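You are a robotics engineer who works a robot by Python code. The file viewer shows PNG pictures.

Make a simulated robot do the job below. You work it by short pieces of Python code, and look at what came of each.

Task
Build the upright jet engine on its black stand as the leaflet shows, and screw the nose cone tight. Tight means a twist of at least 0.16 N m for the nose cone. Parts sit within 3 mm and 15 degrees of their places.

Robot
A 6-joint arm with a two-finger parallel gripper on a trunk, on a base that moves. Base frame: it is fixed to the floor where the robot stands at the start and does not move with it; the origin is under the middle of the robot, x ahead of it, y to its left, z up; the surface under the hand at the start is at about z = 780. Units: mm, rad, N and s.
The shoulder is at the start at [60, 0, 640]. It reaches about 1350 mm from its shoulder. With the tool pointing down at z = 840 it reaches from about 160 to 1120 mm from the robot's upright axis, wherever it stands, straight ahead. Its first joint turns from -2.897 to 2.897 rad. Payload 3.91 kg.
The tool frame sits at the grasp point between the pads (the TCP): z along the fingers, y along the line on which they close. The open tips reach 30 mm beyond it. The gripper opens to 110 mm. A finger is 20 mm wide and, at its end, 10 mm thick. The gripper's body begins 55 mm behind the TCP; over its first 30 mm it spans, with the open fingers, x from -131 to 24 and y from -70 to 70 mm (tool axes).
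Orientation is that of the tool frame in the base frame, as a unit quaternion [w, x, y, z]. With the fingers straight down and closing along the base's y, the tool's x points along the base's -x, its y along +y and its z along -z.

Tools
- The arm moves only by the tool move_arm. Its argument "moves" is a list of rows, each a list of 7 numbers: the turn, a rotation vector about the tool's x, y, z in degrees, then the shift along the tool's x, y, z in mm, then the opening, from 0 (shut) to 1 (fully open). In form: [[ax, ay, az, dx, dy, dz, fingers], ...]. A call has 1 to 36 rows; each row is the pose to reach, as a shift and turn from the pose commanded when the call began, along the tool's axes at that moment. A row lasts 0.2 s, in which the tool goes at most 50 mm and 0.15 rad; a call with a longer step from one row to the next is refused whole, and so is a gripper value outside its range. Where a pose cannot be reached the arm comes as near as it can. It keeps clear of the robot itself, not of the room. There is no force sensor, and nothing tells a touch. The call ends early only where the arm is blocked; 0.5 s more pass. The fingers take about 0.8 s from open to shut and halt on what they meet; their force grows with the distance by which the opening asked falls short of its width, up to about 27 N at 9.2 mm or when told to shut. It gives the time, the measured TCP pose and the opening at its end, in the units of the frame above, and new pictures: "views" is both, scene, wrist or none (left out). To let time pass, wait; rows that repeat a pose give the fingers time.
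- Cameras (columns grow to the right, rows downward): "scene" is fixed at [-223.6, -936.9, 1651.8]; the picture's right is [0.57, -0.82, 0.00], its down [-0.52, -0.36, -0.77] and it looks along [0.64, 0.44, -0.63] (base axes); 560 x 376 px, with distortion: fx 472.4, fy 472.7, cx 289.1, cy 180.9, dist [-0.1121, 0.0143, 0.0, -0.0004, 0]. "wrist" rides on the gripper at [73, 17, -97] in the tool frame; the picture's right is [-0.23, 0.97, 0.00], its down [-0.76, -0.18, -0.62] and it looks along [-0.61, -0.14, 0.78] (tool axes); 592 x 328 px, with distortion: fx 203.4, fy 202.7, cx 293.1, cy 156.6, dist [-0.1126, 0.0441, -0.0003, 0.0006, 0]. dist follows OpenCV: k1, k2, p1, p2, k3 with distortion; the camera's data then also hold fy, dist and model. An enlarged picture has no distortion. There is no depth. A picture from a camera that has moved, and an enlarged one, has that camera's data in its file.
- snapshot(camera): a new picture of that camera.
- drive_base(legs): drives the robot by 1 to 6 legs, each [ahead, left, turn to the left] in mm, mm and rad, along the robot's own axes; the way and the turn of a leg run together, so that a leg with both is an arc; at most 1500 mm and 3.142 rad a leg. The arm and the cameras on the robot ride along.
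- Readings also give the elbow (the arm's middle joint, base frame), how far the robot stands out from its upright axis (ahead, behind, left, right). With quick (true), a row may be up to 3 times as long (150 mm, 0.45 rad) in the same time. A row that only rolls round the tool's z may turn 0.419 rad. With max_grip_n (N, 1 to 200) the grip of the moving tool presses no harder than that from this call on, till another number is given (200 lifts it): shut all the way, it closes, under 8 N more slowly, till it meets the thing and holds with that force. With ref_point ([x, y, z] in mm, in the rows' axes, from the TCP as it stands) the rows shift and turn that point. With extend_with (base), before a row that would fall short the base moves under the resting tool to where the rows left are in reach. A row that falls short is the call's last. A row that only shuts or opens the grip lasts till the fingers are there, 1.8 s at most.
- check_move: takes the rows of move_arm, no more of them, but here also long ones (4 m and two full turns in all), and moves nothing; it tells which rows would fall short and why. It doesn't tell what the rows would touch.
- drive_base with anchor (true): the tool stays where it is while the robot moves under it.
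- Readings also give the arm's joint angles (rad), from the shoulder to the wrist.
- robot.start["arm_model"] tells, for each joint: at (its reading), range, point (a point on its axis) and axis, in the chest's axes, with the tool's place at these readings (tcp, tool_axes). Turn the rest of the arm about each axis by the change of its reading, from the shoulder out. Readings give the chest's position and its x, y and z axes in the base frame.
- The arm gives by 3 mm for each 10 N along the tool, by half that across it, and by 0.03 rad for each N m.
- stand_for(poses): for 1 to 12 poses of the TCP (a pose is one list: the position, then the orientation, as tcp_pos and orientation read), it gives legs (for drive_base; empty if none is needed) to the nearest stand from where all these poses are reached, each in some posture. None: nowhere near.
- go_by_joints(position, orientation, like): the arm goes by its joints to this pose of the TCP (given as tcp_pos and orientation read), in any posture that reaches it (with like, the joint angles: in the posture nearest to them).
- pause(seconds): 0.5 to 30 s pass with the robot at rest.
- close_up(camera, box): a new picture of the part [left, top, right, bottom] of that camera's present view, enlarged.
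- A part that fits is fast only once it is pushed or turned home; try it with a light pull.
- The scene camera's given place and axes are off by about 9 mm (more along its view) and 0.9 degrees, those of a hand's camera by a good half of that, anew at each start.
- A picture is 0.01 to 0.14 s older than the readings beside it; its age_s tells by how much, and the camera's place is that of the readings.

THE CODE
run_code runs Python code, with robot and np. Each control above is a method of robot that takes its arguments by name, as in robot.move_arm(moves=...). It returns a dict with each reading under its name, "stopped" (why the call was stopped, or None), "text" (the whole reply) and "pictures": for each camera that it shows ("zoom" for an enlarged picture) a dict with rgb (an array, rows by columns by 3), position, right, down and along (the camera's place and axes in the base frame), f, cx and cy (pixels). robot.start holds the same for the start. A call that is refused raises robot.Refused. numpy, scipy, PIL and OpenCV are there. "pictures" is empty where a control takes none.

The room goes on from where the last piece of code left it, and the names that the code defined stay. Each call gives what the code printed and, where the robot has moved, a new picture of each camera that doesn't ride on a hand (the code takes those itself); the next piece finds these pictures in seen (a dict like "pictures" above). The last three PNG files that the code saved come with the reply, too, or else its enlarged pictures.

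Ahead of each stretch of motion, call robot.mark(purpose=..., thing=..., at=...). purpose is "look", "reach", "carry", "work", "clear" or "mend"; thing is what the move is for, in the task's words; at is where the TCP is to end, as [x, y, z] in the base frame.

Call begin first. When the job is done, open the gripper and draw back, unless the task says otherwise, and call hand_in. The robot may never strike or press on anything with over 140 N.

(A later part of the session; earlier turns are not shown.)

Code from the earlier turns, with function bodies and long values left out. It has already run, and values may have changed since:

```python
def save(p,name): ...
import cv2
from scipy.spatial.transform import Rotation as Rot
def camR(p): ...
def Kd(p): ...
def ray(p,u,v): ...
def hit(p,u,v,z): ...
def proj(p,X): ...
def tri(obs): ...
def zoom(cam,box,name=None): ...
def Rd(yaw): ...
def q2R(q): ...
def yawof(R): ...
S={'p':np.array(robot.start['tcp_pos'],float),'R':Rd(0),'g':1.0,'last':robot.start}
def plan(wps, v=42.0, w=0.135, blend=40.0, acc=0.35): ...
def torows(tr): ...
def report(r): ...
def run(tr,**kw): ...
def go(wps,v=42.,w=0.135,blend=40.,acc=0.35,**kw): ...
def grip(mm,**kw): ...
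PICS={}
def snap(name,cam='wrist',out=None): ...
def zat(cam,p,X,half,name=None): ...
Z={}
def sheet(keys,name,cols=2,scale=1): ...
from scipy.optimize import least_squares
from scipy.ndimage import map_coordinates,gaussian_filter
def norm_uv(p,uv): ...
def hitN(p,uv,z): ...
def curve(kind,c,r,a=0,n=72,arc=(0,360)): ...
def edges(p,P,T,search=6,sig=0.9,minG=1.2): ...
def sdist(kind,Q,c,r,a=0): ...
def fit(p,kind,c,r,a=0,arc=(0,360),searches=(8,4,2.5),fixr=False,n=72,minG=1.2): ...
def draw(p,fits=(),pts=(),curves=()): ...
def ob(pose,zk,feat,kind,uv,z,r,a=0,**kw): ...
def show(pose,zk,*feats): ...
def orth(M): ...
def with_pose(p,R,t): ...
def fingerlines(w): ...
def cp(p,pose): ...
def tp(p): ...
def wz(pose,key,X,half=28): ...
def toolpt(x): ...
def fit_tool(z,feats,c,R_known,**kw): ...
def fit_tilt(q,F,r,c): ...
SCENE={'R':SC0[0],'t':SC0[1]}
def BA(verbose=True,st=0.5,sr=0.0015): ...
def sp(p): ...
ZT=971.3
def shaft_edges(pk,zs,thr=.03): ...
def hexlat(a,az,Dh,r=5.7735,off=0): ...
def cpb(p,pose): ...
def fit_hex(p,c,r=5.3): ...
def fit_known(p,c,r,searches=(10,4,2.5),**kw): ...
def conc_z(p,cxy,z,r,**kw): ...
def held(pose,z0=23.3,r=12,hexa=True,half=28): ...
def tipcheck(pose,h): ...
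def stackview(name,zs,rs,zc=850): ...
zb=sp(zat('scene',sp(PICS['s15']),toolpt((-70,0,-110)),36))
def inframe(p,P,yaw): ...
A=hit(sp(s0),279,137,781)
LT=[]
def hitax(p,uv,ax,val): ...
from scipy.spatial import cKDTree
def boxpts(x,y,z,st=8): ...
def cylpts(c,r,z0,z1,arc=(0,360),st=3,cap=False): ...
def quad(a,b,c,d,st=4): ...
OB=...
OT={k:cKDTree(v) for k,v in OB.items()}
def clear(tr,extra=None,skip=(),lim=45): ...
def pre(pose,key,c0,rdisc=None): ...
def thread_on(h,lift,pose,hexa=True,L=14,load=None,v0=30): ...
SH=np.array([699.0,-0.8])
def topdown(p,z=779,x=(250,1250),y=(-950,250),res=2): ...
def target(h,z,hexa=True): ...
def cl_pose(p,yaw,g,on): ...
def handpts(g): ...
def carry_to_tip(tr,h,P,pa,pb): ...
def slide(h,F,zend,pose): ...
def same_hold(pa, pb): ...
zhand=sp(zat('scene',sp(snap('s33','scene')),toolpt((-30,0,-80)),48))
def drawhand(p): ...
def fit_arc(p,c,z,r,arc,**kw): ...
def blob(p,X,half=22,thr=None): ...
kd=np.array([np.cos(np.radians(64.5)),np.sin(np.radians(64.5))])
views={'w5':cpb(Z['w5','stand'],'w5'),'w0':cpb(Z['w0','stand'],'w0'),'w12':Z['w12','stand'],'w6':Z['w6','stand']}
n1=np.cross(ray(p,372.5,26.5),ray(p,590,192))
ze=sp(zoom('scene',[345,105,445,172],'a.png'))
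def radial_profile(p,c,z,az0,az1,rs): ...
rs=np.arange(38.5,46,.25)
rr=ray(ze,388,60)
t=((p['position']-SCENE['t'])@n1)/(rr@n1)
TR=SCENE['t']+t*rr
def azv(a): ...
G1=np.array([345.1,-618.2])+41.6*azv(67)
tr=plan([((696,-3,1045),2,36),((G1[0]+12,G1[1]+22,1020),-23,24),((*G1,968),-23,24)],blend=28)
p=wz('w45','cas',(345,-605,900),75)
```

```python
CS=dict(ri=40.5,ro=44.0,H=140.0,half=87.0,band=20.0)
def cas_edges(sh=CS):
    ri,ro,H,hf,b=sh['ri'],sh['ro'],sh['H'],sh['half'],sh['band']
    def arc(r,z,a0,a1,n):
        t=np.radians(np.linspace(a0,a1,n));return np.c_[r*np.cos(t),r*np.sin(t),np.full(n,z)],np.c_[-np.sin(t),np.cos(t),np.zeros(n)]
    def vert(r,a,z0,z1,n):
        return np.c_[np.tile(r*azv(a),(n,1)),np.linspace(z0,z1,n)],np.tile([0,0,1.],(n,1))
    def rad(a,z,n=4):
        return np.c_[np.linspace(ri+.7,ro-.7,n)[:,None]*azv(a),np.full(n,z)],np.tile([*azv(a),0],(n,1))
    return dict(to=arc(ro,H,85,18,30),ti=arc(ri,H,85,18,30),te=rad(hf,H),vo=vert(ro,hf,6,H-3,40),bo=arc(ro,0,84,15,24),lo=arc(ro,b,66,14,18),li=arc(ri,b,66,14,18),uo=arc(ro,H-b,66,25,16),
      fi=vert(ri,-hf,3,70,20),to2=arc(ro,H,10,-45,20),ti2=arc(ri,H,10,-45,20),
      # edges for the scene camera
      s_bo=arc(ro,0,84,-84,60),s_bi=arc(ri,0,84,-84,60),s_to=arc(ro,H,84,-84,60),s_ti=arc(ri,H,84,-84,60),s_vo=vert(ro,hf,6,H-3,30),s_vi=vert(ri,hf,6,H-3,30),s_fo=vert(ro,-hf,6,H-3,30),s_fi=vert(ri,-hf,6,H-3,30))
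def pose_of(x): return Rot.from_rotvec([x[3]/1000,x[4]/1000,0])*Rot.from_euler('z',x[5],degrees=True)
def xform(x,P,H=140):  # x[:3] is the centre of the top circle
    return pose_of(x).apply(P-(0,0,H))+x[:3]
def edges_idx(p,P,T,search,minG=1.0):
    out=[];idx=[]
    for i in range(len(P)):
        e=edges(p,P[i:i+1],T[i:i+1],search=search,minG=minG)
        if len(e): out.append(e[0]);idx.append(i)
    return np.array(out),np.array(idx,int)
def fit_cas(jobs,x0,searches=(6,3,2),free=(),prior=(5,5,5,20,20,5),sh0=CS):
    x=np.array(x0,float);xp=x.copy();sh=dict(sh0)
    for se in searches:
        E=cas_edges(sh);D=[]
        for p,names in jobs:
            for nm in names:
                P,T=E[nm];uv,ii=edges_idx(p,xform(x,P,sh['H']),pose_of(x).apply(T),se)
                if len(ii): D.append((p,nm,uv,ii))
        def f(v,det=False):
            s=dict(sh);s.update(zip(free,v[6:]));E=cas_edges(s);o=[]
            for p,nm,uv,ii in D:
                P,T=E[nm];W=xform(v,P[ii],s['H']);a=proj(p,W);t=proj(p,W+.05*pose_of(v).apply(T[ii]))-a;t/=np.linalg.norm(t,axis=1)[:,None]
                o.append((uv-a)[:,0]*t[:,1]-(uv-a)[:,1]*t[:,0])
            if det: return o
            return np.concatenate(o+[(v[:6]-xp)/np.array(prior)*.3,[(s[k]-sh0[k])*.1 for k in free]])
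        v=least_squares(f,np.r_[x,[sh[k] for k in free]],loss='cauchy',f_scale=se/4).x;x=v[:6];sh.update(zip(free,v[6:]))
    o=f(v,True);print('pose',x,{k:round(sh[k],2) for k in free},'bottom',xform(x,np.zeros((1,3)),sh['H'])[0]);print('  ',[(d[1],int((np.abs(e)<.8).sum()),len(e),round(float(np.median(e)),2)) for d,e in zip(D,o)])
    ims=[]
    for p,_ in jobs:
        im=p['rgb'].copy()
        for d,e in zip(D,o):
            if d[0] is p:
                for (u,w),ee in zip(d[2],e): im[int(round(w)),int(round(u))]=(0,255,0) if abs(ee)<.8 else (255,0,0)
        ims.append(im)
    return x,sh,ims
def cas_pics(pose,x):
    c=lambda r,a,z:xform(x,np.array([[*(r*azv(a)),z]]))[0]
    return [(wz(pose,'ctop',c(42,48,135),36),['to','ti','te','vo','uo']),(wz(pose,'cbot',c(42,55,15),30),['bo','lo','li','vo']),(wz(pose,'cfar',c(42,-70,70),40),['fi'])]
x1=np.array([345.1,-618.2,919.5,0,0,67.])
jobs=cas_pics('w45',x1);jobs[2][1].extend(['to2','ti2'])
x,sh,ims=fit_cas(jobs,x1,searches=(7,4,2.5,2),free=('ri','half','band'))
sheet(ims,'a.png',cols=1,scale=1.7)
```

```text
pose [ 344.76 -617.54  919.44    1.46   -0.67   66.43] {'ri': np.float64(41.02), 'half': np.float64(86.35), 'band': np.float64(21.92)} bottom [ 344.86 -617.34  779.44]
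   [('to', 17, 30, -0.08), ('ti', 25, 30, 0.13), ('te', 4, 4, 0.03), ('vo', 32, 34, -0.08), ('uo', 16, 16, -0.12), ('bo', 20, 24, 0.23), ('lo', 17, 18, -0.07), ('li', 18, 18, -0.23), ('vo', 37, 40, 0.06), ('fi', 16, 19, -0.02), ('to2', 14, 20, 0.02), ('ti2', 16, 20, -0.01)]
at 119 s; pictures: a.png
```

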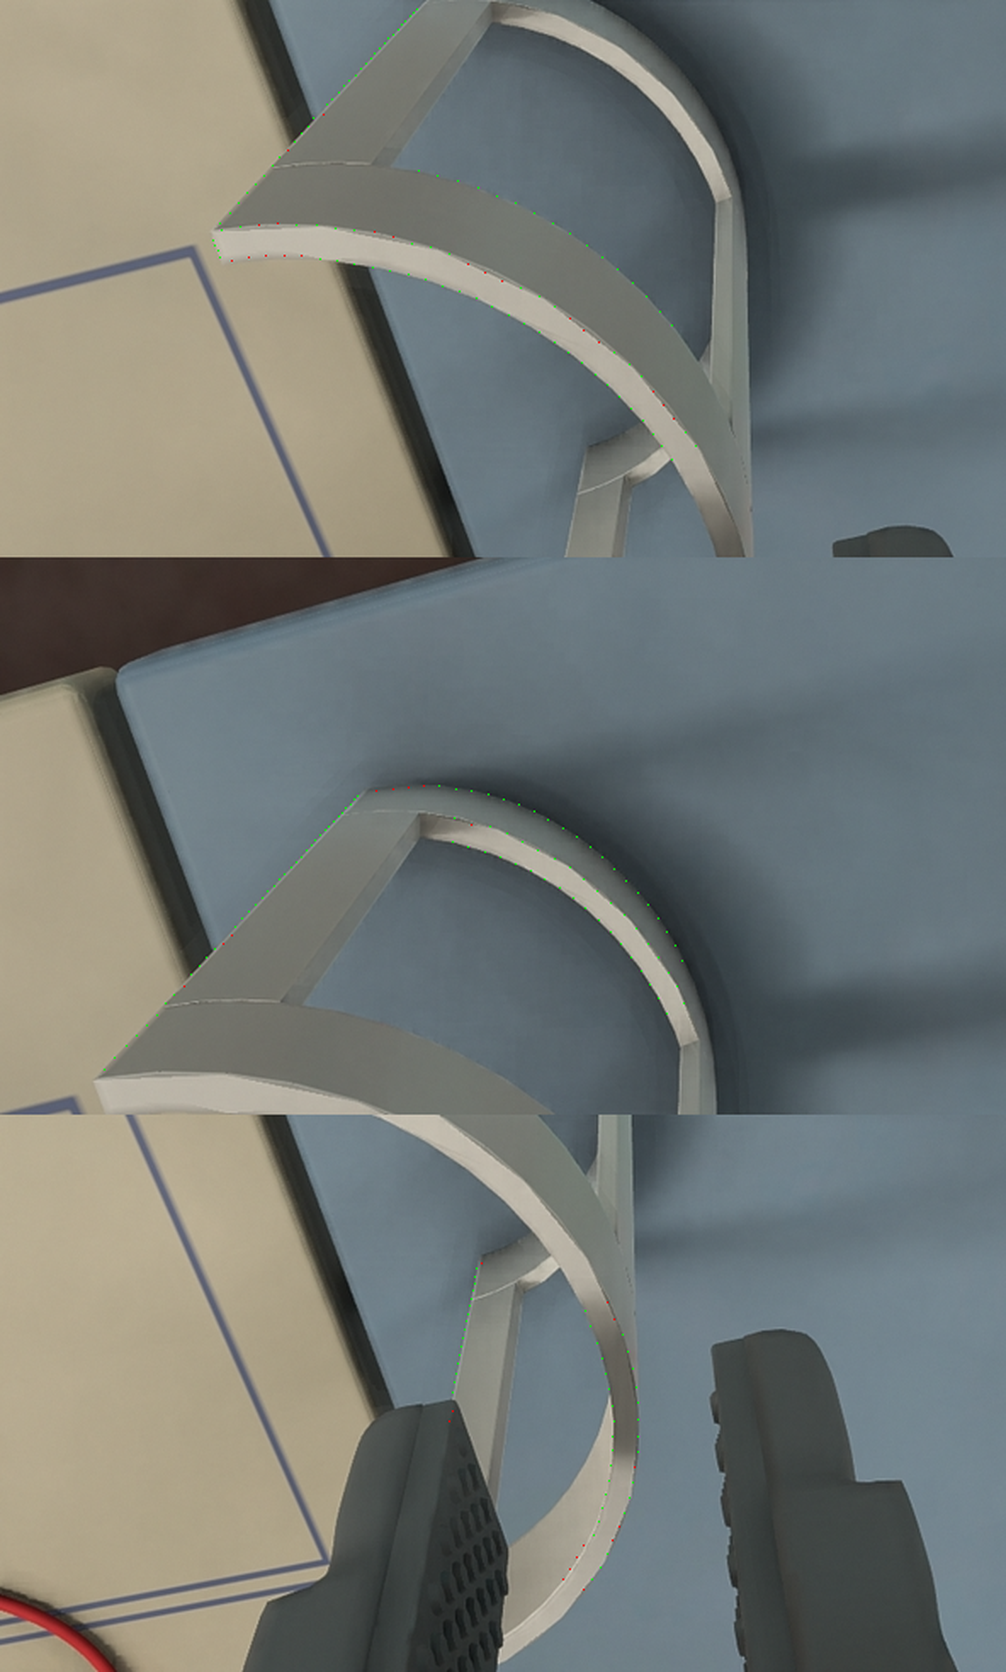

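```python
CS.update(ri=41.0,half=86.35,band=22.0)
x1=x.copy();G1=x1[:2]+41.9*azv(x1[5])
r=go([((*G1,942.3),x1[5]-90,15)],v=14)
r=grip(0)
snap('w46');jobs=cas_pics('w46',x1)
x,sh,ims=fit_cas(jobs,x1,searches=(7,4,2.5,2))
sheet(ims,'a.png',cols=1,scale=1.7)
```

```text
t 120.3 tcp [362.3, -579.9, 944.8] cmd [ 361.52 -579.14  942.3 ] yaw -23.7 rerr [ 0.16  0.2  -0.08] grip 15.3 q [1.089, 0.101, 0.0, 1.688, -0.003, 1.354, -0.675] 
t 120.9 tcp [362.5, -579.8, 944.6] cmd [ 361.52 -579.14  942.3 ] yaw -23.8 rerr [-0.22  0.05 -0.19] grip 3.0 q [1.089, 0.099, 0.0, 1.691, -0.003, 1.347, -0.674] 
pose [ 344.34 -617.43  918.91    2.6    -1.35   65.49] {} bottom [ 344.53 -617.06  778.91]
   [('to', 12, 30, -0.37), ('ti', 23, 30, -0.01), ('te', 4, 4, 0.37), ('vo', 15, 21, 0.42), ('uo', 15, 16, 0.1), ('bo', 20, 23, 0.32), ('lo', 17, 18, -0.09), ('li', 18, 18, -0.36), ('vo', 31, 37, -0.05), ('fi', 19, 20, -0.04)]
at 121 s; pictures: scene, a.png
```

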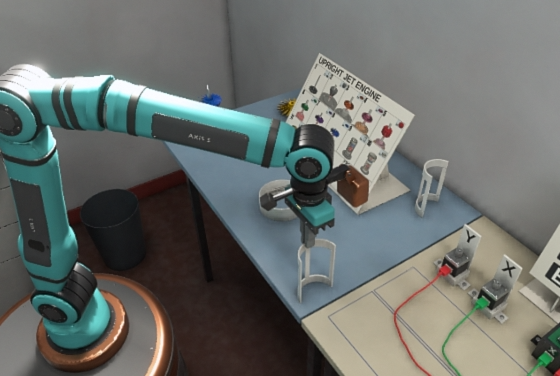

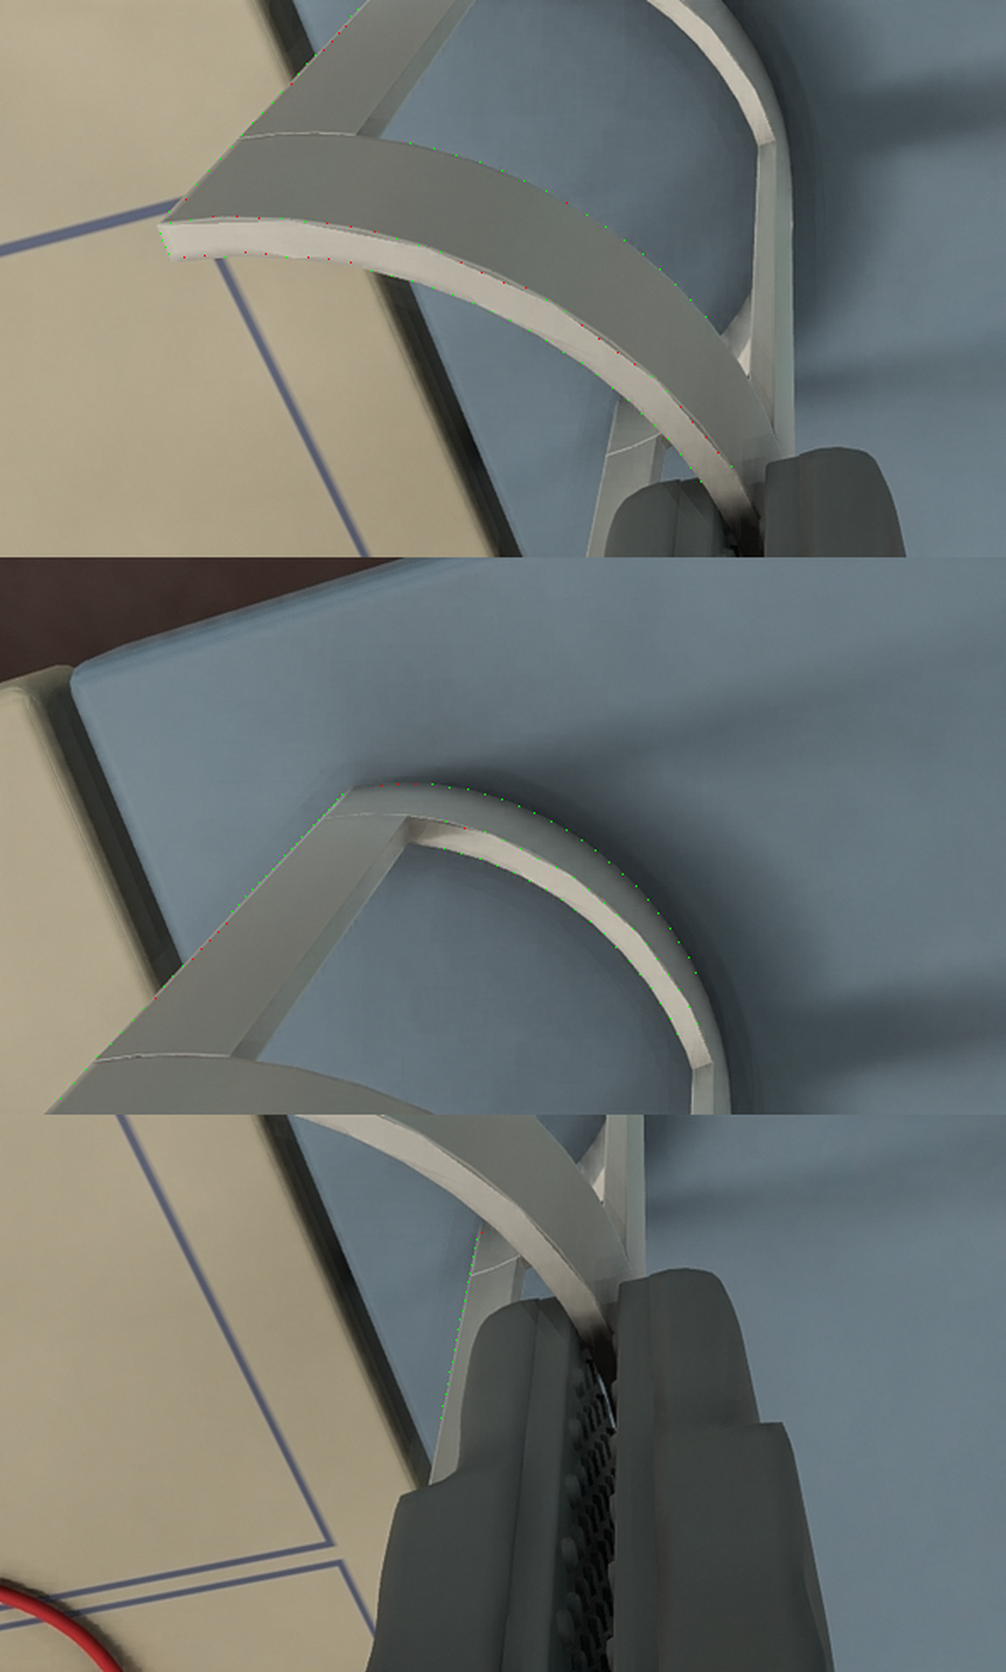

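```python
def inhand(x): return S['R'].inv().apply(x[:3]-S['p']),S['R'].inv()*pose_of(x)
def x_from(ih,P=None,R=None):
    P=S['p'] if P is None else P;R=S['R'] if R is None else R
    Rp=R*ih[1];zax=Rp.apply([0,0,1]);tilt=np.cross([0,0,1],zax);Rt=Rot.from_rotvec(tilt);yaw=(Rt.inv()*Rp).as_rotvec()[2]
    return np.r_[P+R.apply(ih[0]),tilt[:2]*1000,np.degrees(yaw)]
def tcp_for(ih,cxy,zbot,az,upright=True):
    Rp=Rot.from_euler('z',az,degrees=True);R=Rp*ih[1].inv()
    return np.r_[cxy,zbot+140]-R.apply(ih[0]),R
def casload(ih):
    P=cylpts((0,0),43,-140,0,arc=(-86.4,86.4),st=6);return ih[0]+ih[1].apply(P)
ih=inhand(x);print(ih[0])
ST=np.array([699.3,-1.2])
Pa,Ra=tcp_for(ih,ST+75*azv(154.5),830,154.5);Pb,Rb=tcp_for(ih,ST+20*azv(154.5),806,154.5);Rb=Ra=Rd(yawof(Rb))
OT.pop('cas1')
tr=plan([((G1[0]+4,G1[1]+10,1015),None,None),((Pa[0]-50,Pa[1]-70,1010),yawof(Ra)-8,None),(Pa,Ra,None),(Pb,Rb,None)],v=[25,40,30,16],w=.11,blend=40,acc=.25);clear(tr,casload(ih))
print(Pb,yawof(Rb))
robot.mark(purpose='carry',thing='first casing half',at=list(map(float,np.r_[ST+42*azv(154.5),952])))
r=run(tr)
snap('w47',out='b.png');x0=x_from(ih);print(x0);jobs=cas_pics('w47',x0)
x,sh,ims=fit_cas(jobs,x0,searches=(7,4,2.5,2))
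sheet(ims,'a.png',cols=1,scale=1.7)
```

```text
[  0.43 -41.97  23.39]
rows 28 clear {('load', 'fancase'): (24.3, 11), ('load', 'shaft'): (10.2, 27), ('fingers', 'shaft'): (24.4, 27)}
[643.2   25.29 969.27] 65.43371588527542
t 127.4 tcp [642.8, 26.9, 971.7] cmd [643.2   25.29 969.27] yaw 65.7 rerr [-0.1  -0.06  0.23] grip 3.0 q [-0.045, -0.021, 0.0, 1.777, 0.0, 1.381, -1.098] 
[681.19   7.44 945.88   1.39   2.58 154.5 ]
pose [680.9    7.41 946.78   1.91   2.17 154.55] {} bottom [680.6    7.68 806.78]
   [('to', 29, 30, 0.25), ('ti', 29, 30, -0.14), ('te', 4, 4, -0.2), ('vo', 21, 22, -0.09), ('uo', 16, 16, -0.02), ('bo', 24, 24, 0.04), ('lo', 8, 18, -0.81), ('li', 18, 18, 0.03), ('vo', 37, 37, -0.02), ('fi', 20, 20, -0.13)]
at 127 s; pictures: scene, b.png, a.png
```

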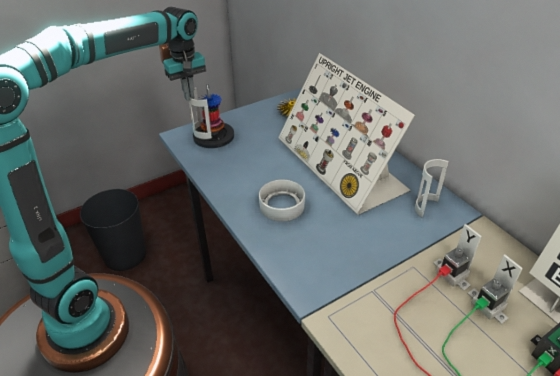

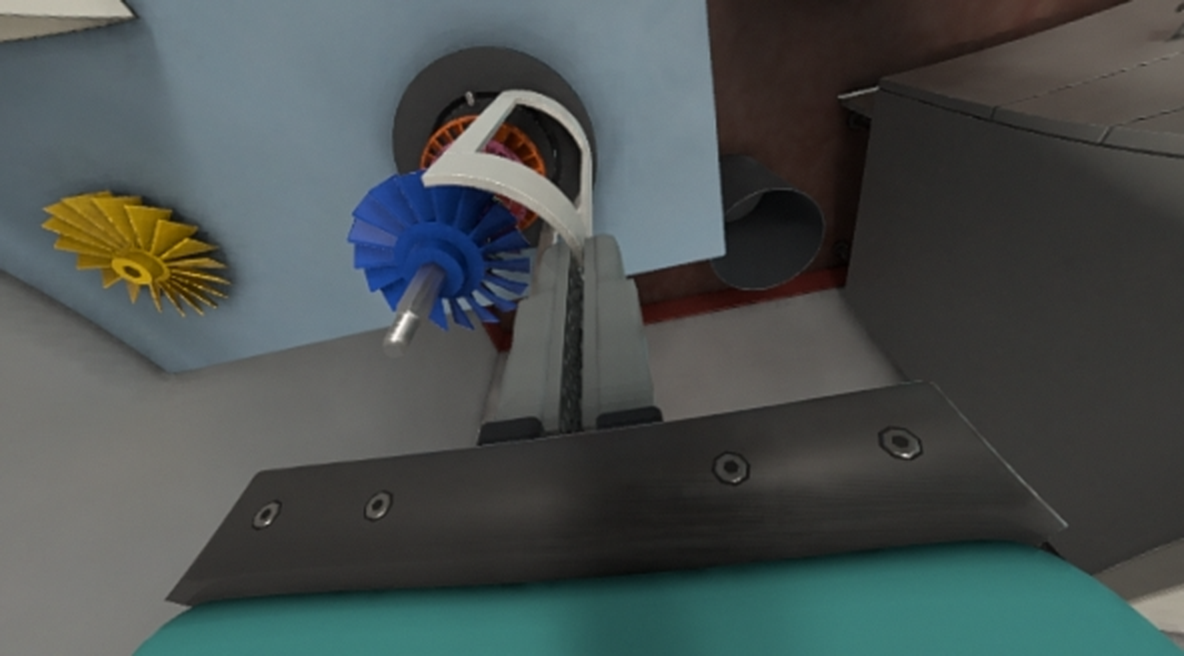

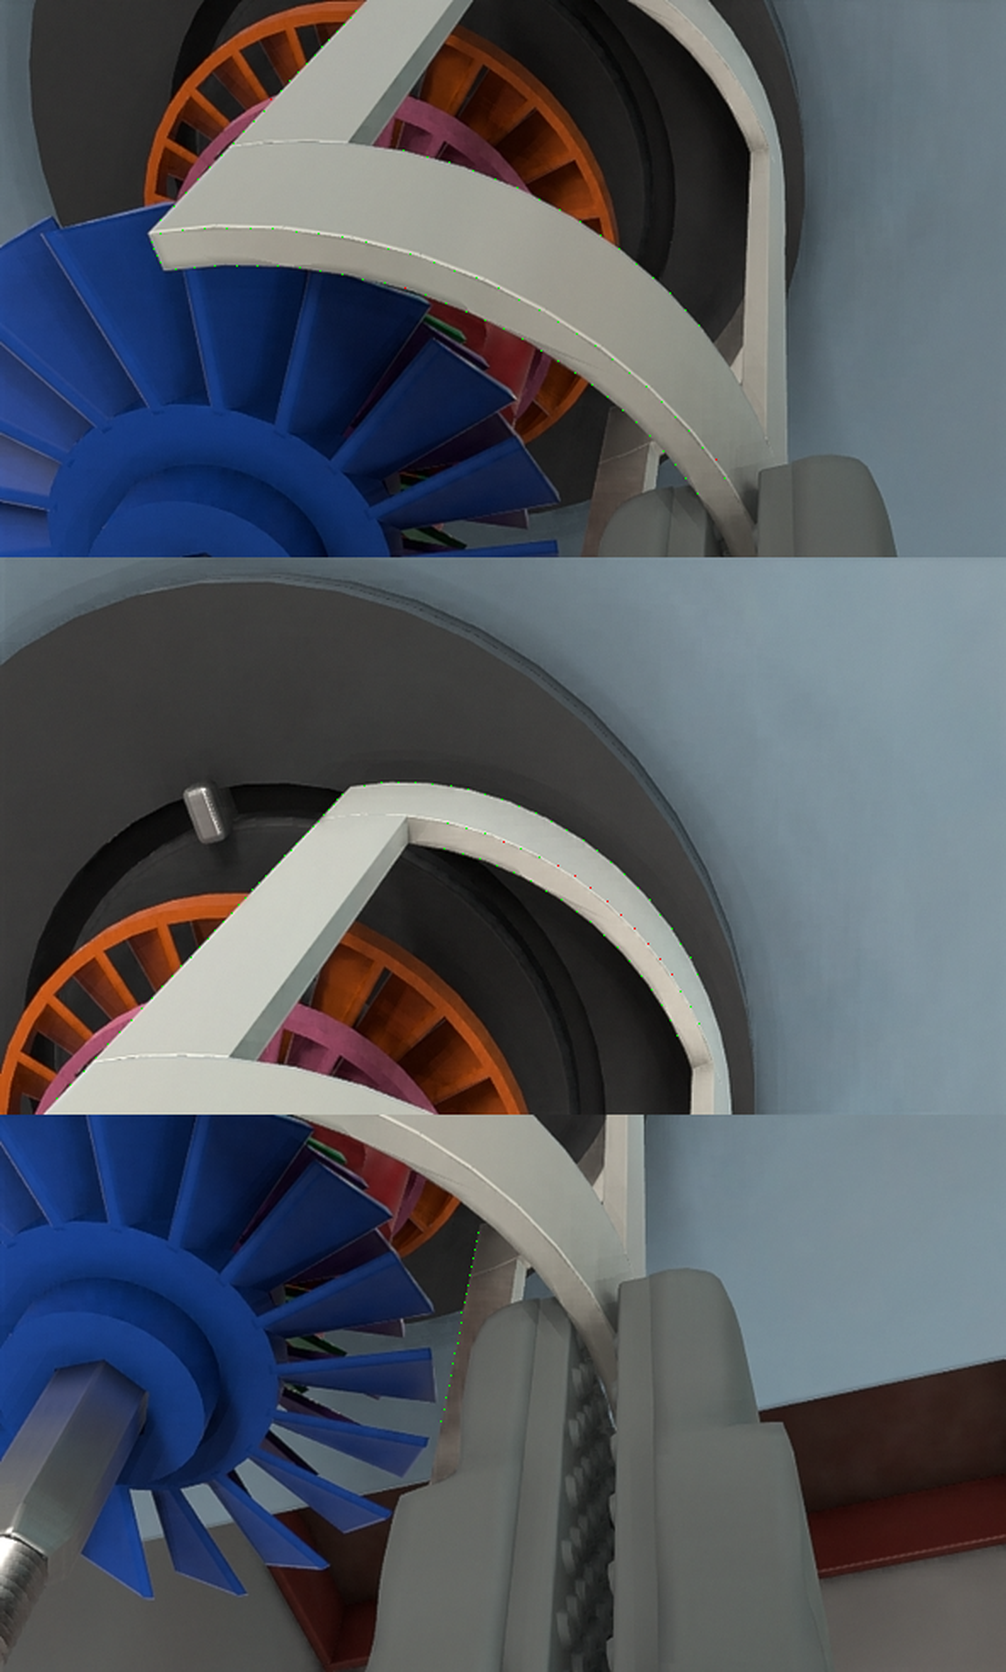

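```python
def stand_meas(pose,arcs,keyaz,c0=None):
    c0=ST if c0 is None else c0
    p=wz(pose,'stand',(*(c0+15*azv(keyaz)),793),44);pk=wz(pose,'key',(*(c0+42*azv(keyaz)),796),28)
    c=np.r_[c0,793.1]
    for se in(7,3,2):
        D=[]
        for r,arc in arcs:
            uv=edges(p,*curve('c',c,r,n=50,arc=arc),search=se,minG=.8);D.append((r,uv))
        def f(v): return np.concatenate([(np.linalg.norm(hitN(p,uv,v[2])[:,:2]-v[:2],axis=1)-r)/.25 for r,uv in D]+[[(v[2]-793.1)/1.5]])
        c=least_squares(f,c,loss='cauchy',f_scale=se/4).x
    e=f(c)[:-1]
    Q=hitN(pk,blob(pk,(*(c[:2]+42.6*azv(keyaz)),c[2]+3.2),20),c[2]+3.2)[:,:2]-c[:2];a=Q@azv(keyaz);b=Q@azv(keyaz+90)
    print('stand',c,'inl',(np.abs(e)<1).sum(),len(e),'key radial %.1f..%.1f tang %.2f..%.2f'%(a.min(),a.max(),b.min(),b.max()))
    return c,draw(p,[dict(uv=uv) for r,uv in D])
cs,im=stand_meas('w47',[(44.65,(252,320)),(44.65,(140,200)),(67.95,(200,350))],244.5)
ph=wz('w47','tip',(*SH,950),34);Ft=fit(ph,'c',(*SH,ZT),2.95,searches=(10,4,2.5),minG=.6);print('tip',Ft['c'],Ft['r'],Ft['N'])
Fb=fit(ph,'c',(*SH,927.1),12,searches=(8,4,2.5),minG=.6);print('hub',Fb['c'],Fb['r'],Fb['N'])
sheet([im,draw(ph,[Ft,Fb])],'a.png',cols=1,scale=1.7)
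```

```text
stand [698.46  -2.4  792.48] inl 118 135 key radial 39.6..45.5 tang -1.23..1.53
tip [698.59  -2.3  971.3 ] 2.9310610055218764 68
hub [698.35  -2.24 927.1 ] 11.919570364830978 50
at 127 s; pictures: a.png
```

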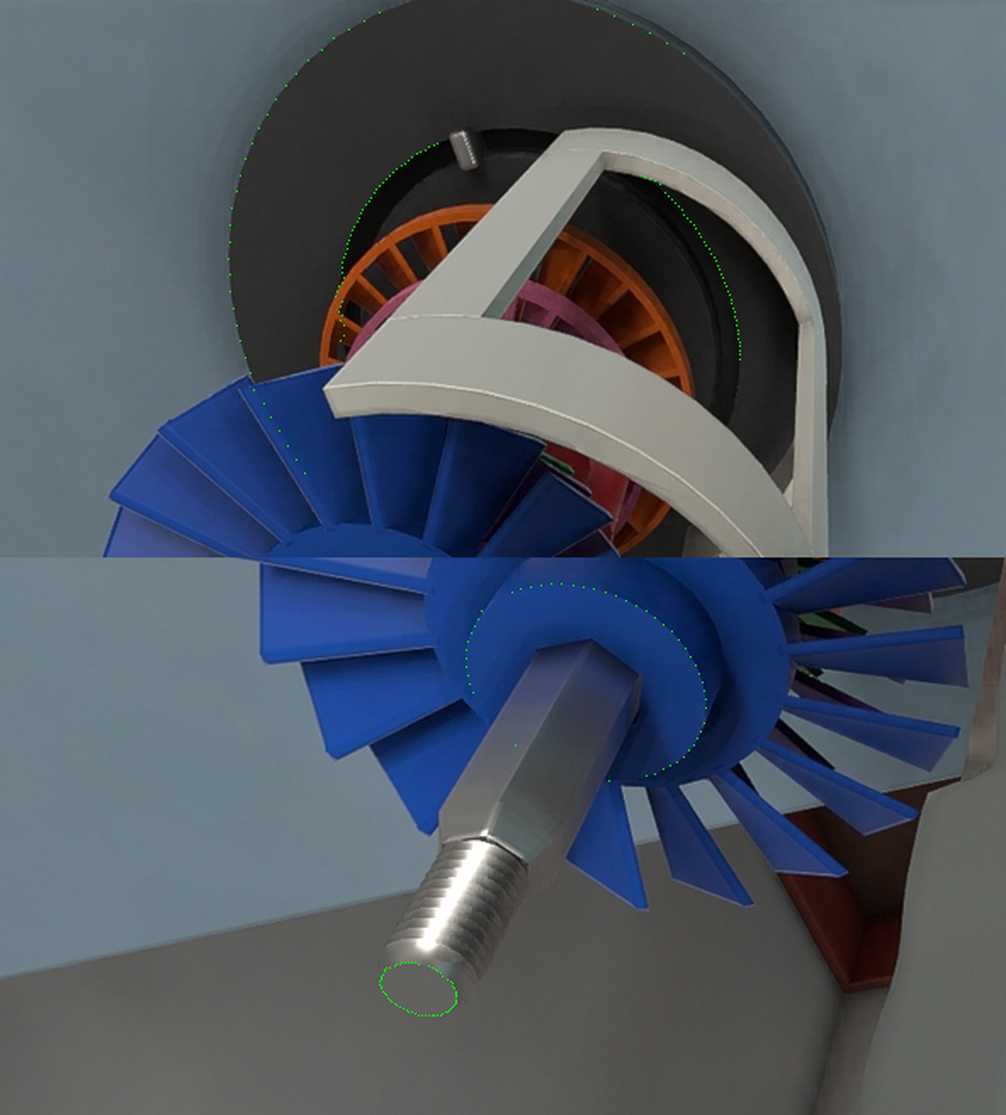

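```python
def bottom(x): return xform(x,np.zeros((1,3)))[0]
d=cs-bottom(x);P=S['p']+(d[0],d[1],d[2]+5);ih=inhand(x)
r=go([(P+(0,0,4)-np.r_[d[:2]*.15,0],None,None),(P,None,None)],v=[8,4],blend=3)
snap('w48');x0=x_from(ih);jobs=cas_pics('w48',x0)
x,sh,ims=fit_cas(jobs,x0,searches=(4,2.5,2))
cs,im=stand_meas('w48',[(44.65,(252,320)),(67.95,(190,325))],244.5,cs[:2])
print('off',cs-bottom(x))
s48=snap('s48','scene');zs=sp(zat('scene',sp(s48),(690,-10,825),31))
sheet([ims[1],im,zs['rgb']],'a.png',cols=1,scale=1.7)
```

```text
t 129.0 tcp [660.9, 16.0, 962.5] cmd [661.06  15.21 959.97] yaw 65.5 rerr [-0.1  -0.06  0.07] grip 3.0 q [-0.026, 0.009, 0.0, 1.759, 0.0, 1.368, -1.117] 
pose [699.01  -2.56 936.82   2.02   3.49 154.84] {} bottom [698.52  -2.28 796.82]
   [('to', 30, 30, 0.13), ('ti', 30, 30, -0.06), ('te', 0, 4, -1.02), ('vo', 21, 21, -0.06), ('uo', 16, 16, -0.07), ('bo', 24, 24, 0.04), ('lo', 9, 18, -0.81), ('li', 18, 18, 0.07), ('vo', 37, 37, -0.0), ('fi', 5, 14, 0.3)]
stand [697.45  -1.66 794.44] inl 56 77 key radial 44.5..45.2 tang -0.45..0.05
off [-1.07  0.62 -2.38]
at 129 s; pictures: scene, a.png
```

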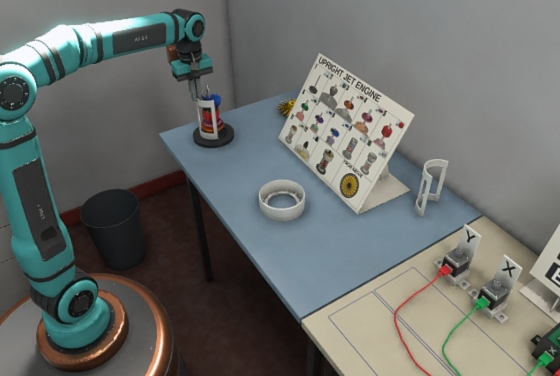

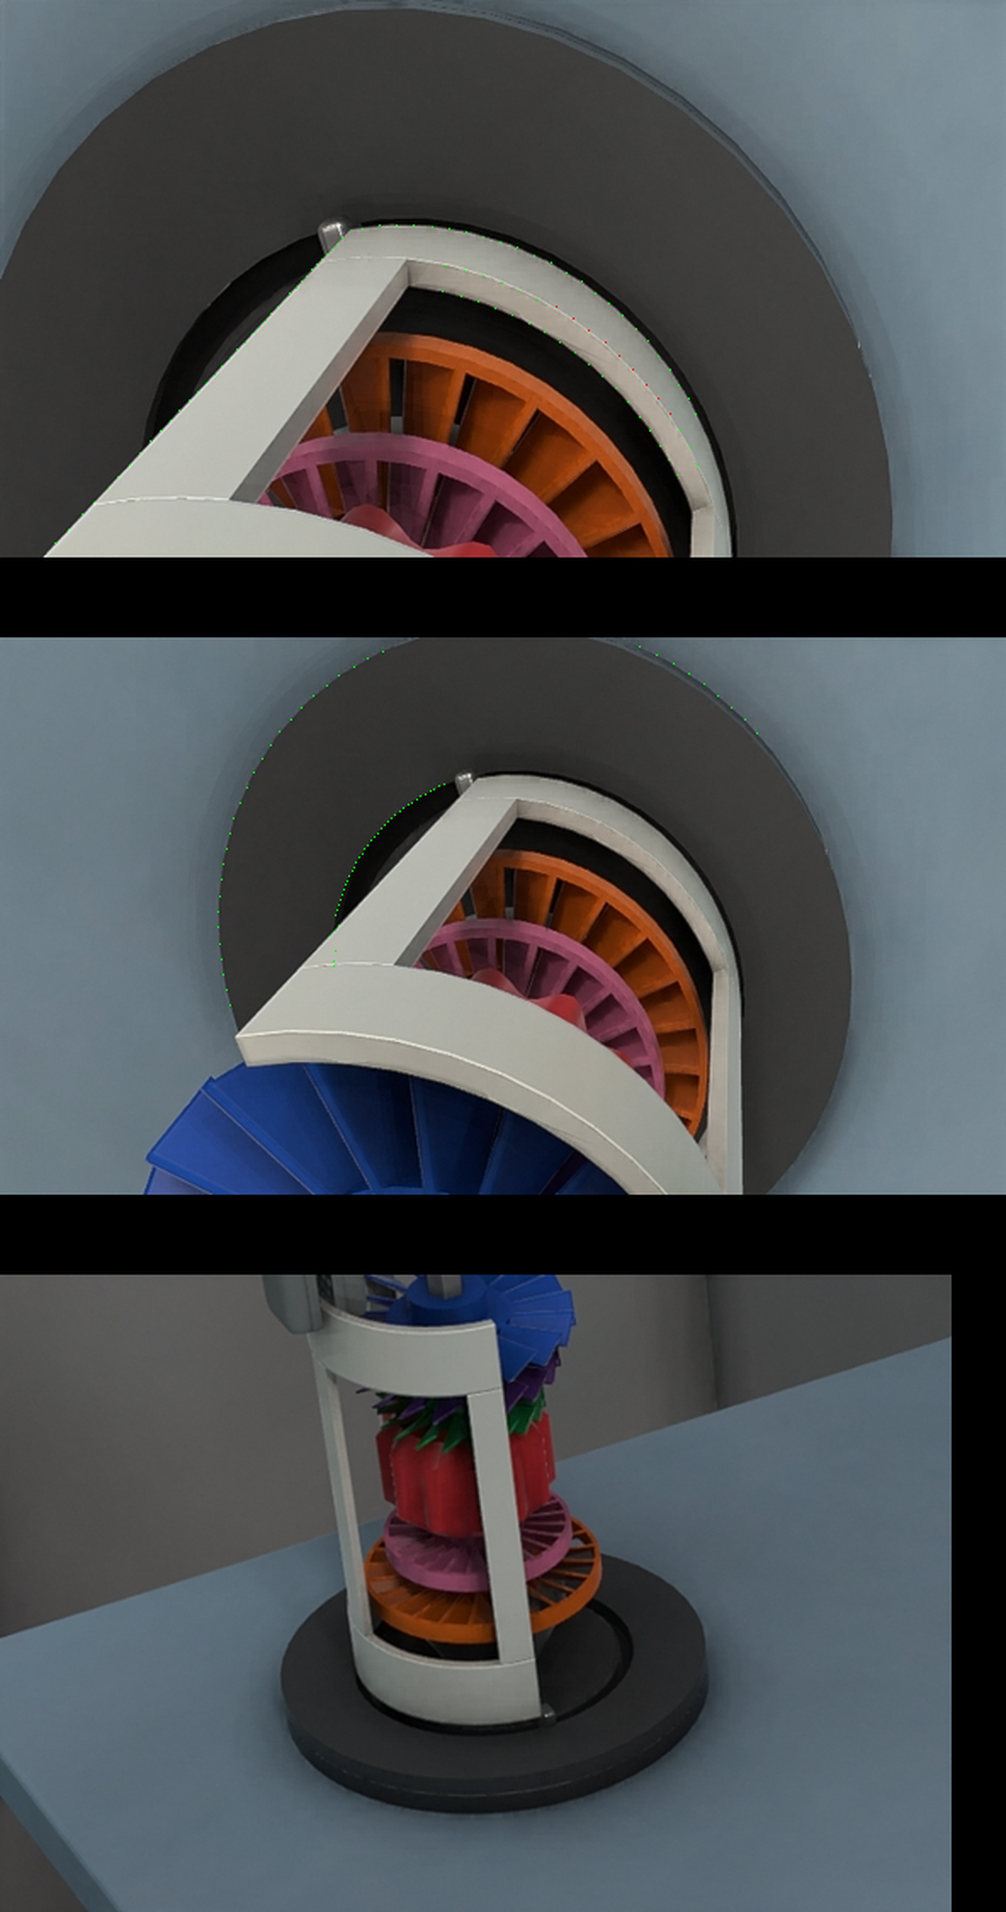

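```python
def stand_fit(p,arcs,c0,z,searches=(4,2.5,1.5)):
    c=np.array(c0[:2],float)
    for se in searches:
        D=[(r,edges(p,*curve('c',(*c,z),r,n=40,arc=arc),search=se,minG=.8)) for r,arc in arcs]
        D=[d for d in D if len(d[1])]
        f=lambda v:np.concatenate([(np.linalg.norm(hitN(p,uv,z)[:,:2]-v,axis=1)-r)/.25 for r,uv in D])
        c=least_squares(f,c,loss='cauchy',f_scale=se/4).x
    print('stand',c,[(r,len(uv),round(float(np.median(np.linalg.norm(hitN(p,uv,z)[:,:2]-c,axis=1)-r)),2)) for r,uv in D])
    return c,draw(p,[dict(uv=uv) for r,uv in D])
c2,im=stand_fit(Z['w48','stand'],[(44.65,(252,305)),(67.95,(262,325)),(67.95,(120,175))],(698.46,-2.4),792.5)
print('casing bottom',bottom(x),'off',c2-bottom(x)[:2],'radial',(c2-bottom(x)[:2])@azv(154.5),'tang',(c2-bottom(x)[:2])@azv(244.5))
p=Z['w48','cbot'];rs=np.arange(42.5,46.6,.25);print(rs)
for az in(230,205,180,160): print(az,np.round(radial_profile(p,c2,792.5,az-4,az+4,rs)))
pk=Z['w48','key'];sheet([im,cv2.resize(draw(pk,curves=[xform(x,np.array([[*(44*azv(86.35)),0]]))])[60:220,180:440],None,fx=2.2,fy=2.2,interpolation=cv2.INTER_CUBIC)],'a.png',cols=1,scale=1.7)
```

```text
stand [698.86  -1.69] [(44.65, 39, 0.03), (67.95, 40, -0.15), (67.95, 40, -0.07)]
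casing bottom [698.52  -2.28 796.82] off [0.34 0.59] radial -0.04987296893243957 tang -0.6779052226104418
[42.5  42.75 43.   43.25 43.5  43.75 44.   44.25 44.5  44.75 45.   45.25 45.5  45.75 46.   46.25 46.5 ]
230 [152. 151. 148. 143. 141. 146.  57.   6.   7.  23.  43.  40.  40.  40.  40.  41.  43.]
205 [142. 139. 134. 133. 126.  52.  10.  12.  10.  23.  46.  45.  46.  47.  48.  48.  48.]
180 [137. 133. 128. 128. 102.  34.  22.  22.  20.  29.  47.  47.  47.  47.  48.  49.  50.]
160 [142. 137. 131. 128. 113.  51.  17.  17.  14.  27.  48.  49.  49.  50.  50.  51.  51.]
at 129 s; pictures: a.png
```

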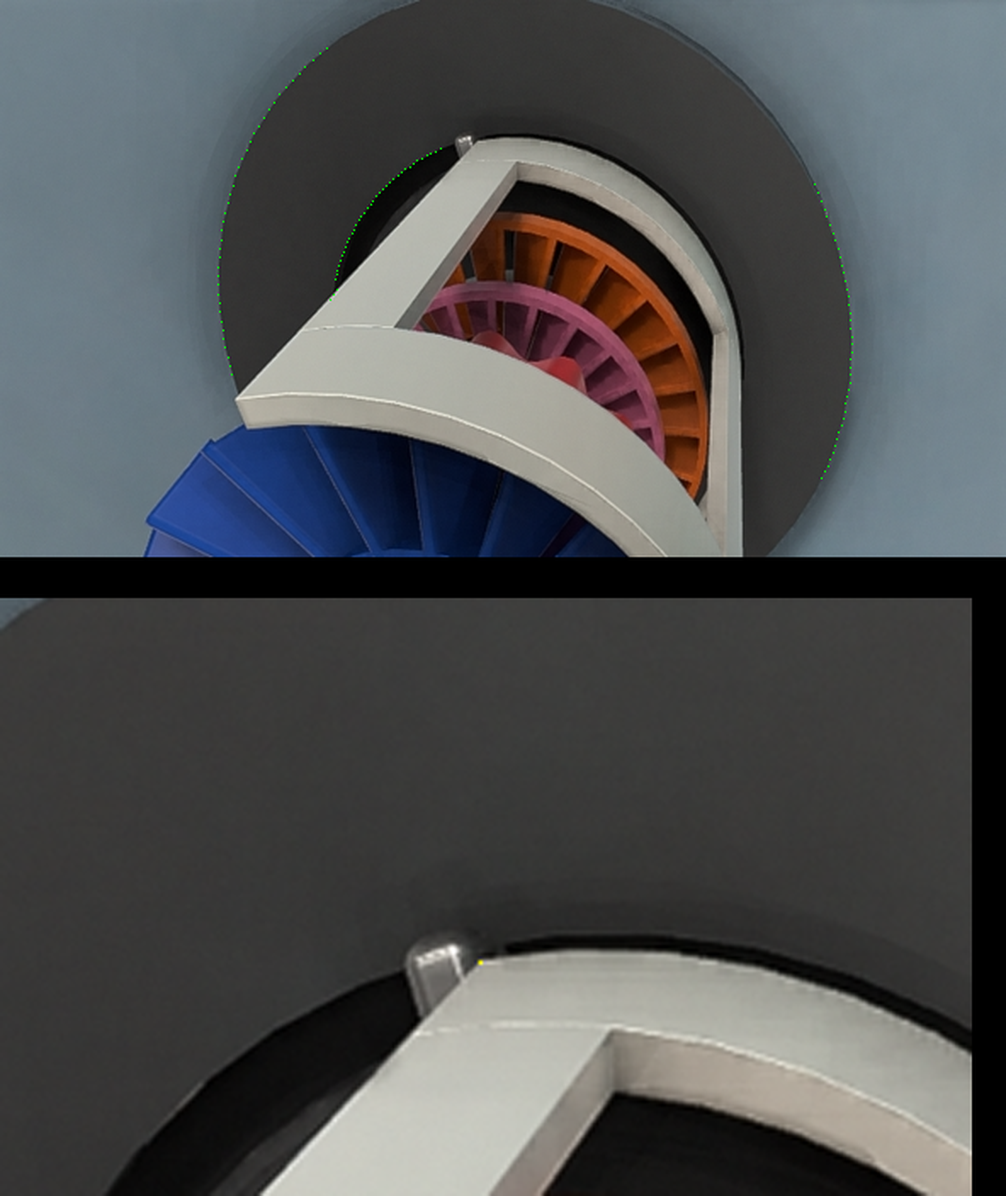

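```python
ih=inhand(x);P=S['p']+(.34,.59,0);yw=yawof(S['R'])-.15
r=go([((P[0]-.05,P[1]-.1,958.8),yw,None),((P[0]-.05,P[1]-.1,949.0),yw,None)],v=[1.5,3.5],blend=.5)
snap('w49');x0=x_from(ih);print('expected',x0);jobs=cas_pics('w49',x0);jobs[1][1].remove('bo')
x,sh,ims=fit_cas(jobs,x0,searches=(6,3,2))
c2,im=stand_fit(wz('w49','stand',(*(ST+15*azv(244.5)),793),48),[(44.65,(252,300)),(67.95,(262,325)),(67.95,(120,175))],c2,792.5)
s49=snap('s49','scene');zs=sp(zat('scene',sp(s49),(690,-10,825),31))
sheet([ims[1],zs['rgb']],'a.png',cols=1,scale=1.7)
```

```text
t 130.8 tcp [662.3, 16.8, 951.6] cmd [661.35  15.7  949.  ] yaw 65.5 rerr [-0.16  0.03  0.22] grip 3.0 q [-0.03, 0.014, 0.0, 1.773, -0.003, 1.351, -1.114] 
expected [699.25  -2.17 925.85   2.03   3.49 154.69]
pose [698.99  -2.33 926.5    2.16   3.88 154.34] {} bottom [698.44  -2.02 786.5 ]
   [('to', 29, 30, 0.2), ('ti', 30, 30, -0.08), ('te', 4, 4, -0.35), ('vo', 22, 22, -0.08), ('uo', 16, 16, 0.08), ('lo', 6, 18, -0.94), ('li', 18, 18, 0.19), ('vo', 37, 37, -0.01), ('fi', 7, 14, -0.04)]
stand [698.62  -1.43] [(44.65, 40, 0.06), (67.95, 40, -0.3), (67.95, 40, -0.18)]
at 131 s; pictures: scene, a.png
```

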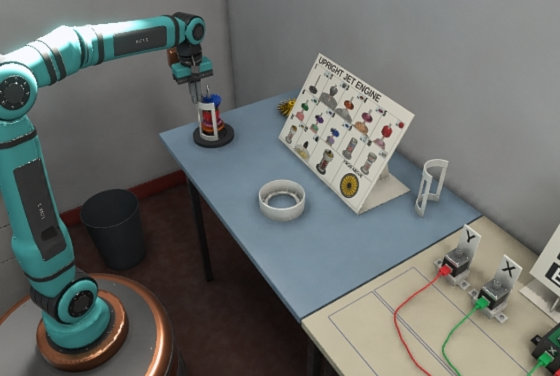

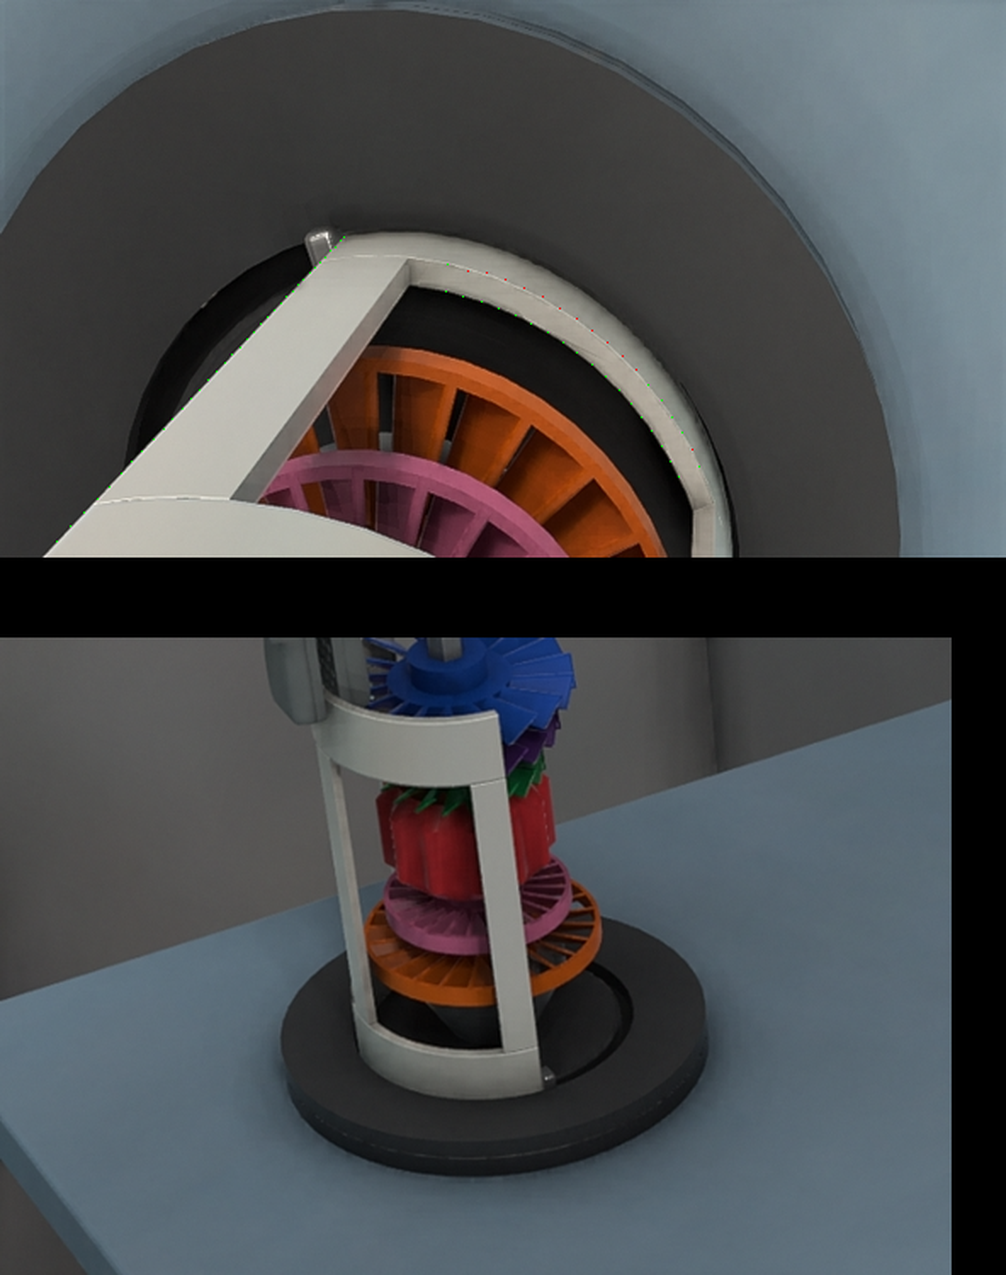

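```python
qa=inframe(zb,Pb0:=np.array([698.8,-.99,925]),5.4);qb=inframe(zhand,PICS['w33']['cmd'][0],-62.7)
for nm,ua,ub in [('screw',(313.5,155),(383.5,146.5)),('neartop',(346,192),(400,195)),('nearbot',(354,280),(378,271)),('farbot',(386,256),(443,271)),('fartop',(378,172),(452,195)),('rail',(275,357),(185,278))]:
    print(nm,tri([(qa,*ua),(qb,*ub)]))
def handpts(g):
    H={'copper':np.vstack([boxpts((-133,-88),(-44,44),(-130,-56),5),boxpts((-105,-38),(-22,22),(-160,-118))]),'cam':boxpts((55,110),(0,41),(-142,-79),6),
       'rail':np.vstack([boxpts((-24,24),(-max(57,g/2+16),max(57,g/2+16)),(-100,-54),5),boxpts((-54,-24),(-28,28),(-108,-56),6)]),
       'wrist':np.vstack([cylpts((0,0),38,-145,-100,st=8),cylpts((0,0),62,-280,-145,st=12)])}
    H['fingers']=np.vstack([boxpts((-10,10),(g/2,g/2+10),(5,30),4),boxpts((-10,10),(-g/2-10,-g/2),(5,30),4),boxpts((-10,10),(g/2,g/2+16),(-55,5),5),boxpts((-10,10),(-g/2-16,-g/2),(-55,5),5)])
    return H
C2=np.array([758.55,-728.3]);OB['leaflet']=quad(A,(632,-567.5,781),TR,LT[0],2.5);OT['leaflet']=cKDTree(OB['leaflet'])
for phi in range(100,160,4): print(phi,cl_pose((*(C2+41.9*azv(phi)),942.3),phi-90,15,'leaflet'))
for phi in range(5,75,8): print(phi,cl_pose((*(C2+41.9*azv(phi)),942.3),phi-90,15,'leaflet'),cl_pose((*(C2+41.9*azv(phi)),942.3),phi+90,15,'leaflet'))
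```

```text
screw (array([ 84.28, -14.81, 130.19]), [0.6597885506609259, 0.6597885506607347])
neartop (array([ 96.97, -26.93, 104.34]), [0.27507097788048945, 0.2750709778804634])
nearbot (array([ 93.99, -29.67,  47.17]), [0.8052761962743535, 0.8052761962742516])
farbot (array([132.33, -27.39,  47.51]), [0.37859950989882324, 0.3785995098989357])
fartop (array([125.18, -30.85, 108.38]), [1.2585815736969166, 1.2585815736970873])
rail (array([-21.83, -53.84,  53.26]), [2.1212191202719475, 2.121219120271902])
100 {'copper': 37.9, 'cam': 70.4, 'rail': 1.2, 'wrist': 20.7, 'fingers': 40.8}
104 {'copper': 34.8, 'cam': 76.9, 'rail': 1.4, 'wrist': 22.5, 'fingers': 40.7}
108 {'copper': 32.5, 'cam': 83.3, 'rail': 3.6, 'wrist': 23.9, 'fingers': 41.4}
112 {'copper': 29.3, 'cam': 89.7, 'rail': 7.4, 'wrist': 26.3, 'fingers': 42.7}
116 {'copper': 20.8, 'cam': 96.0, 'rail': 12.0, 'wrist': 28.0, 'fingers': 44.7}
120 {'copper': 12.4, 'cam': 102.2, 'rail': 10.0, 'wrist': 30.8, 'fingers': 47.3}
124 {'copper': 4.4, 'cam': 108.3, 'rail': 10.1, 'wrist': 33.0, 'fingers': 50.4}
128 {'copper': 1.1, 'cam': 114.3, 'rail': 12.6, 'wrist': 35.6, 'fingers': 53.8}
132 {'copper': 0.3, 'cam': 120.2, 'rail': 15.3, 'wrist': 38.6, 'fingers': 57.6}
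136 {'copper': 0.1, 'cam': 126.0, 'rail': 18.6, 'wrist': 41.1, 'fingers': 61.6}
140 {'copper': 0.7, 'cam': 131.5, 'rail': 22.1, 'wrist': 44.1, 'fingers': 65.7}
144 {'copper': 0.5, 'cam': 136.6, 'rail': 26.0, 'wrist': 47.1, 'fingers': 70.0}
148 {'copper': 0.4, 'cam': 141.0, 'rail': 30.7, 'wrist': 49.8, 'fingers': 74.4}
152 {'copper': 0.8, 'cam': 144.9, 'rail': 35.3, 'wrist': 52.8, 'fingers': 78.9}
156 {'copper': 0.5, 'cam': 148.1, 'rail': 38.9, 'wrist': 55.9, 'fingers': 83.3}
5 {'copper': 135.5, 'cam': 13.5, 'rail': 72.1, 'wrist': 59.8, 'fingers': 94.9} {'copper': 0.7, 'cam': 151.0, 'rail': 42.1, 'wrist': 60.0, 'fingers': 94.9}
13 {'copper': 132.1, 'cam': 1.5, 'rail': 68.6, 'wrist': 55.5, 'fingers': 92.2} {'copper': 0.4, 'cam': 147.5, 'rail': 38.6, 'wrist': 55.5, 'fingers': 92.2}
21 {'copper': 126.9, 'cam': 1.3, 'rail': 63.3, 'wrist': 49.3, 'fingers': 88.0} {'copper': 0.6, 'cam': 142.3, 'rail': 33.3, 'wrist': 49.3, 'fingers': 88.0}
29 {'copper': 119.9, 'cam': 0.9, 'rail': 56.3, 'wrist': 43.6, 'fingers': 81.9} {'copper': 0.5, 'cam': 136.0, 'rail': 26.4, 'wrist': 43.6, 'fingers': 81.9}
37 {'copper': 111.5, 'cam': 0.8, 'rail': 47.8, 'wrist': 38.3, 'fingers': 74.5} {'copper': 0.5, 'cam': 129.1, 'rail': 17.9, 'wrist': 38.3, 'fingers': 74.5}
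45 {'copper': 102.4, 'cam': 0.8, 'rail': 37.8, 'wrist': 32.6, 'fingers': 66.5} {'copper': 1.0, 'cam': 121.6, 'rail': 9.9, 'wrist': 32.6, 'fingers': 66.5}
53 {'copper': 93.0, 'cam': 1.2, 'rail': 26.7, 'wrist': 27.7, 'fingers': 58.9} {'copper': 10.2, 'cam': 113.6, 'rail': 12.8, 'wrist': 27.7, 'fingers': 58.9}
61 {'copper': 83.2, 'cam': 7.8, 'rail': 14.6, 'wrist': 23.6, 'fingers': 51.9} {'copper': 21.9, 'cam': 105.1, 'rail': 14.6, 'wrist': 23.6, 'fingers': 51.9}
69 {'copper': 73.3, 'cam': 20.3, 'rail': 2.4, 'wrist': 20.5, 'fingers': 46.1} {'copper': 34.7, 'cam': 96.2, 'rail': 2.4, 'wrist': 20.5, 'fingers': 46.1}
at 131 s; pictures: none, as the robot has not moved
```

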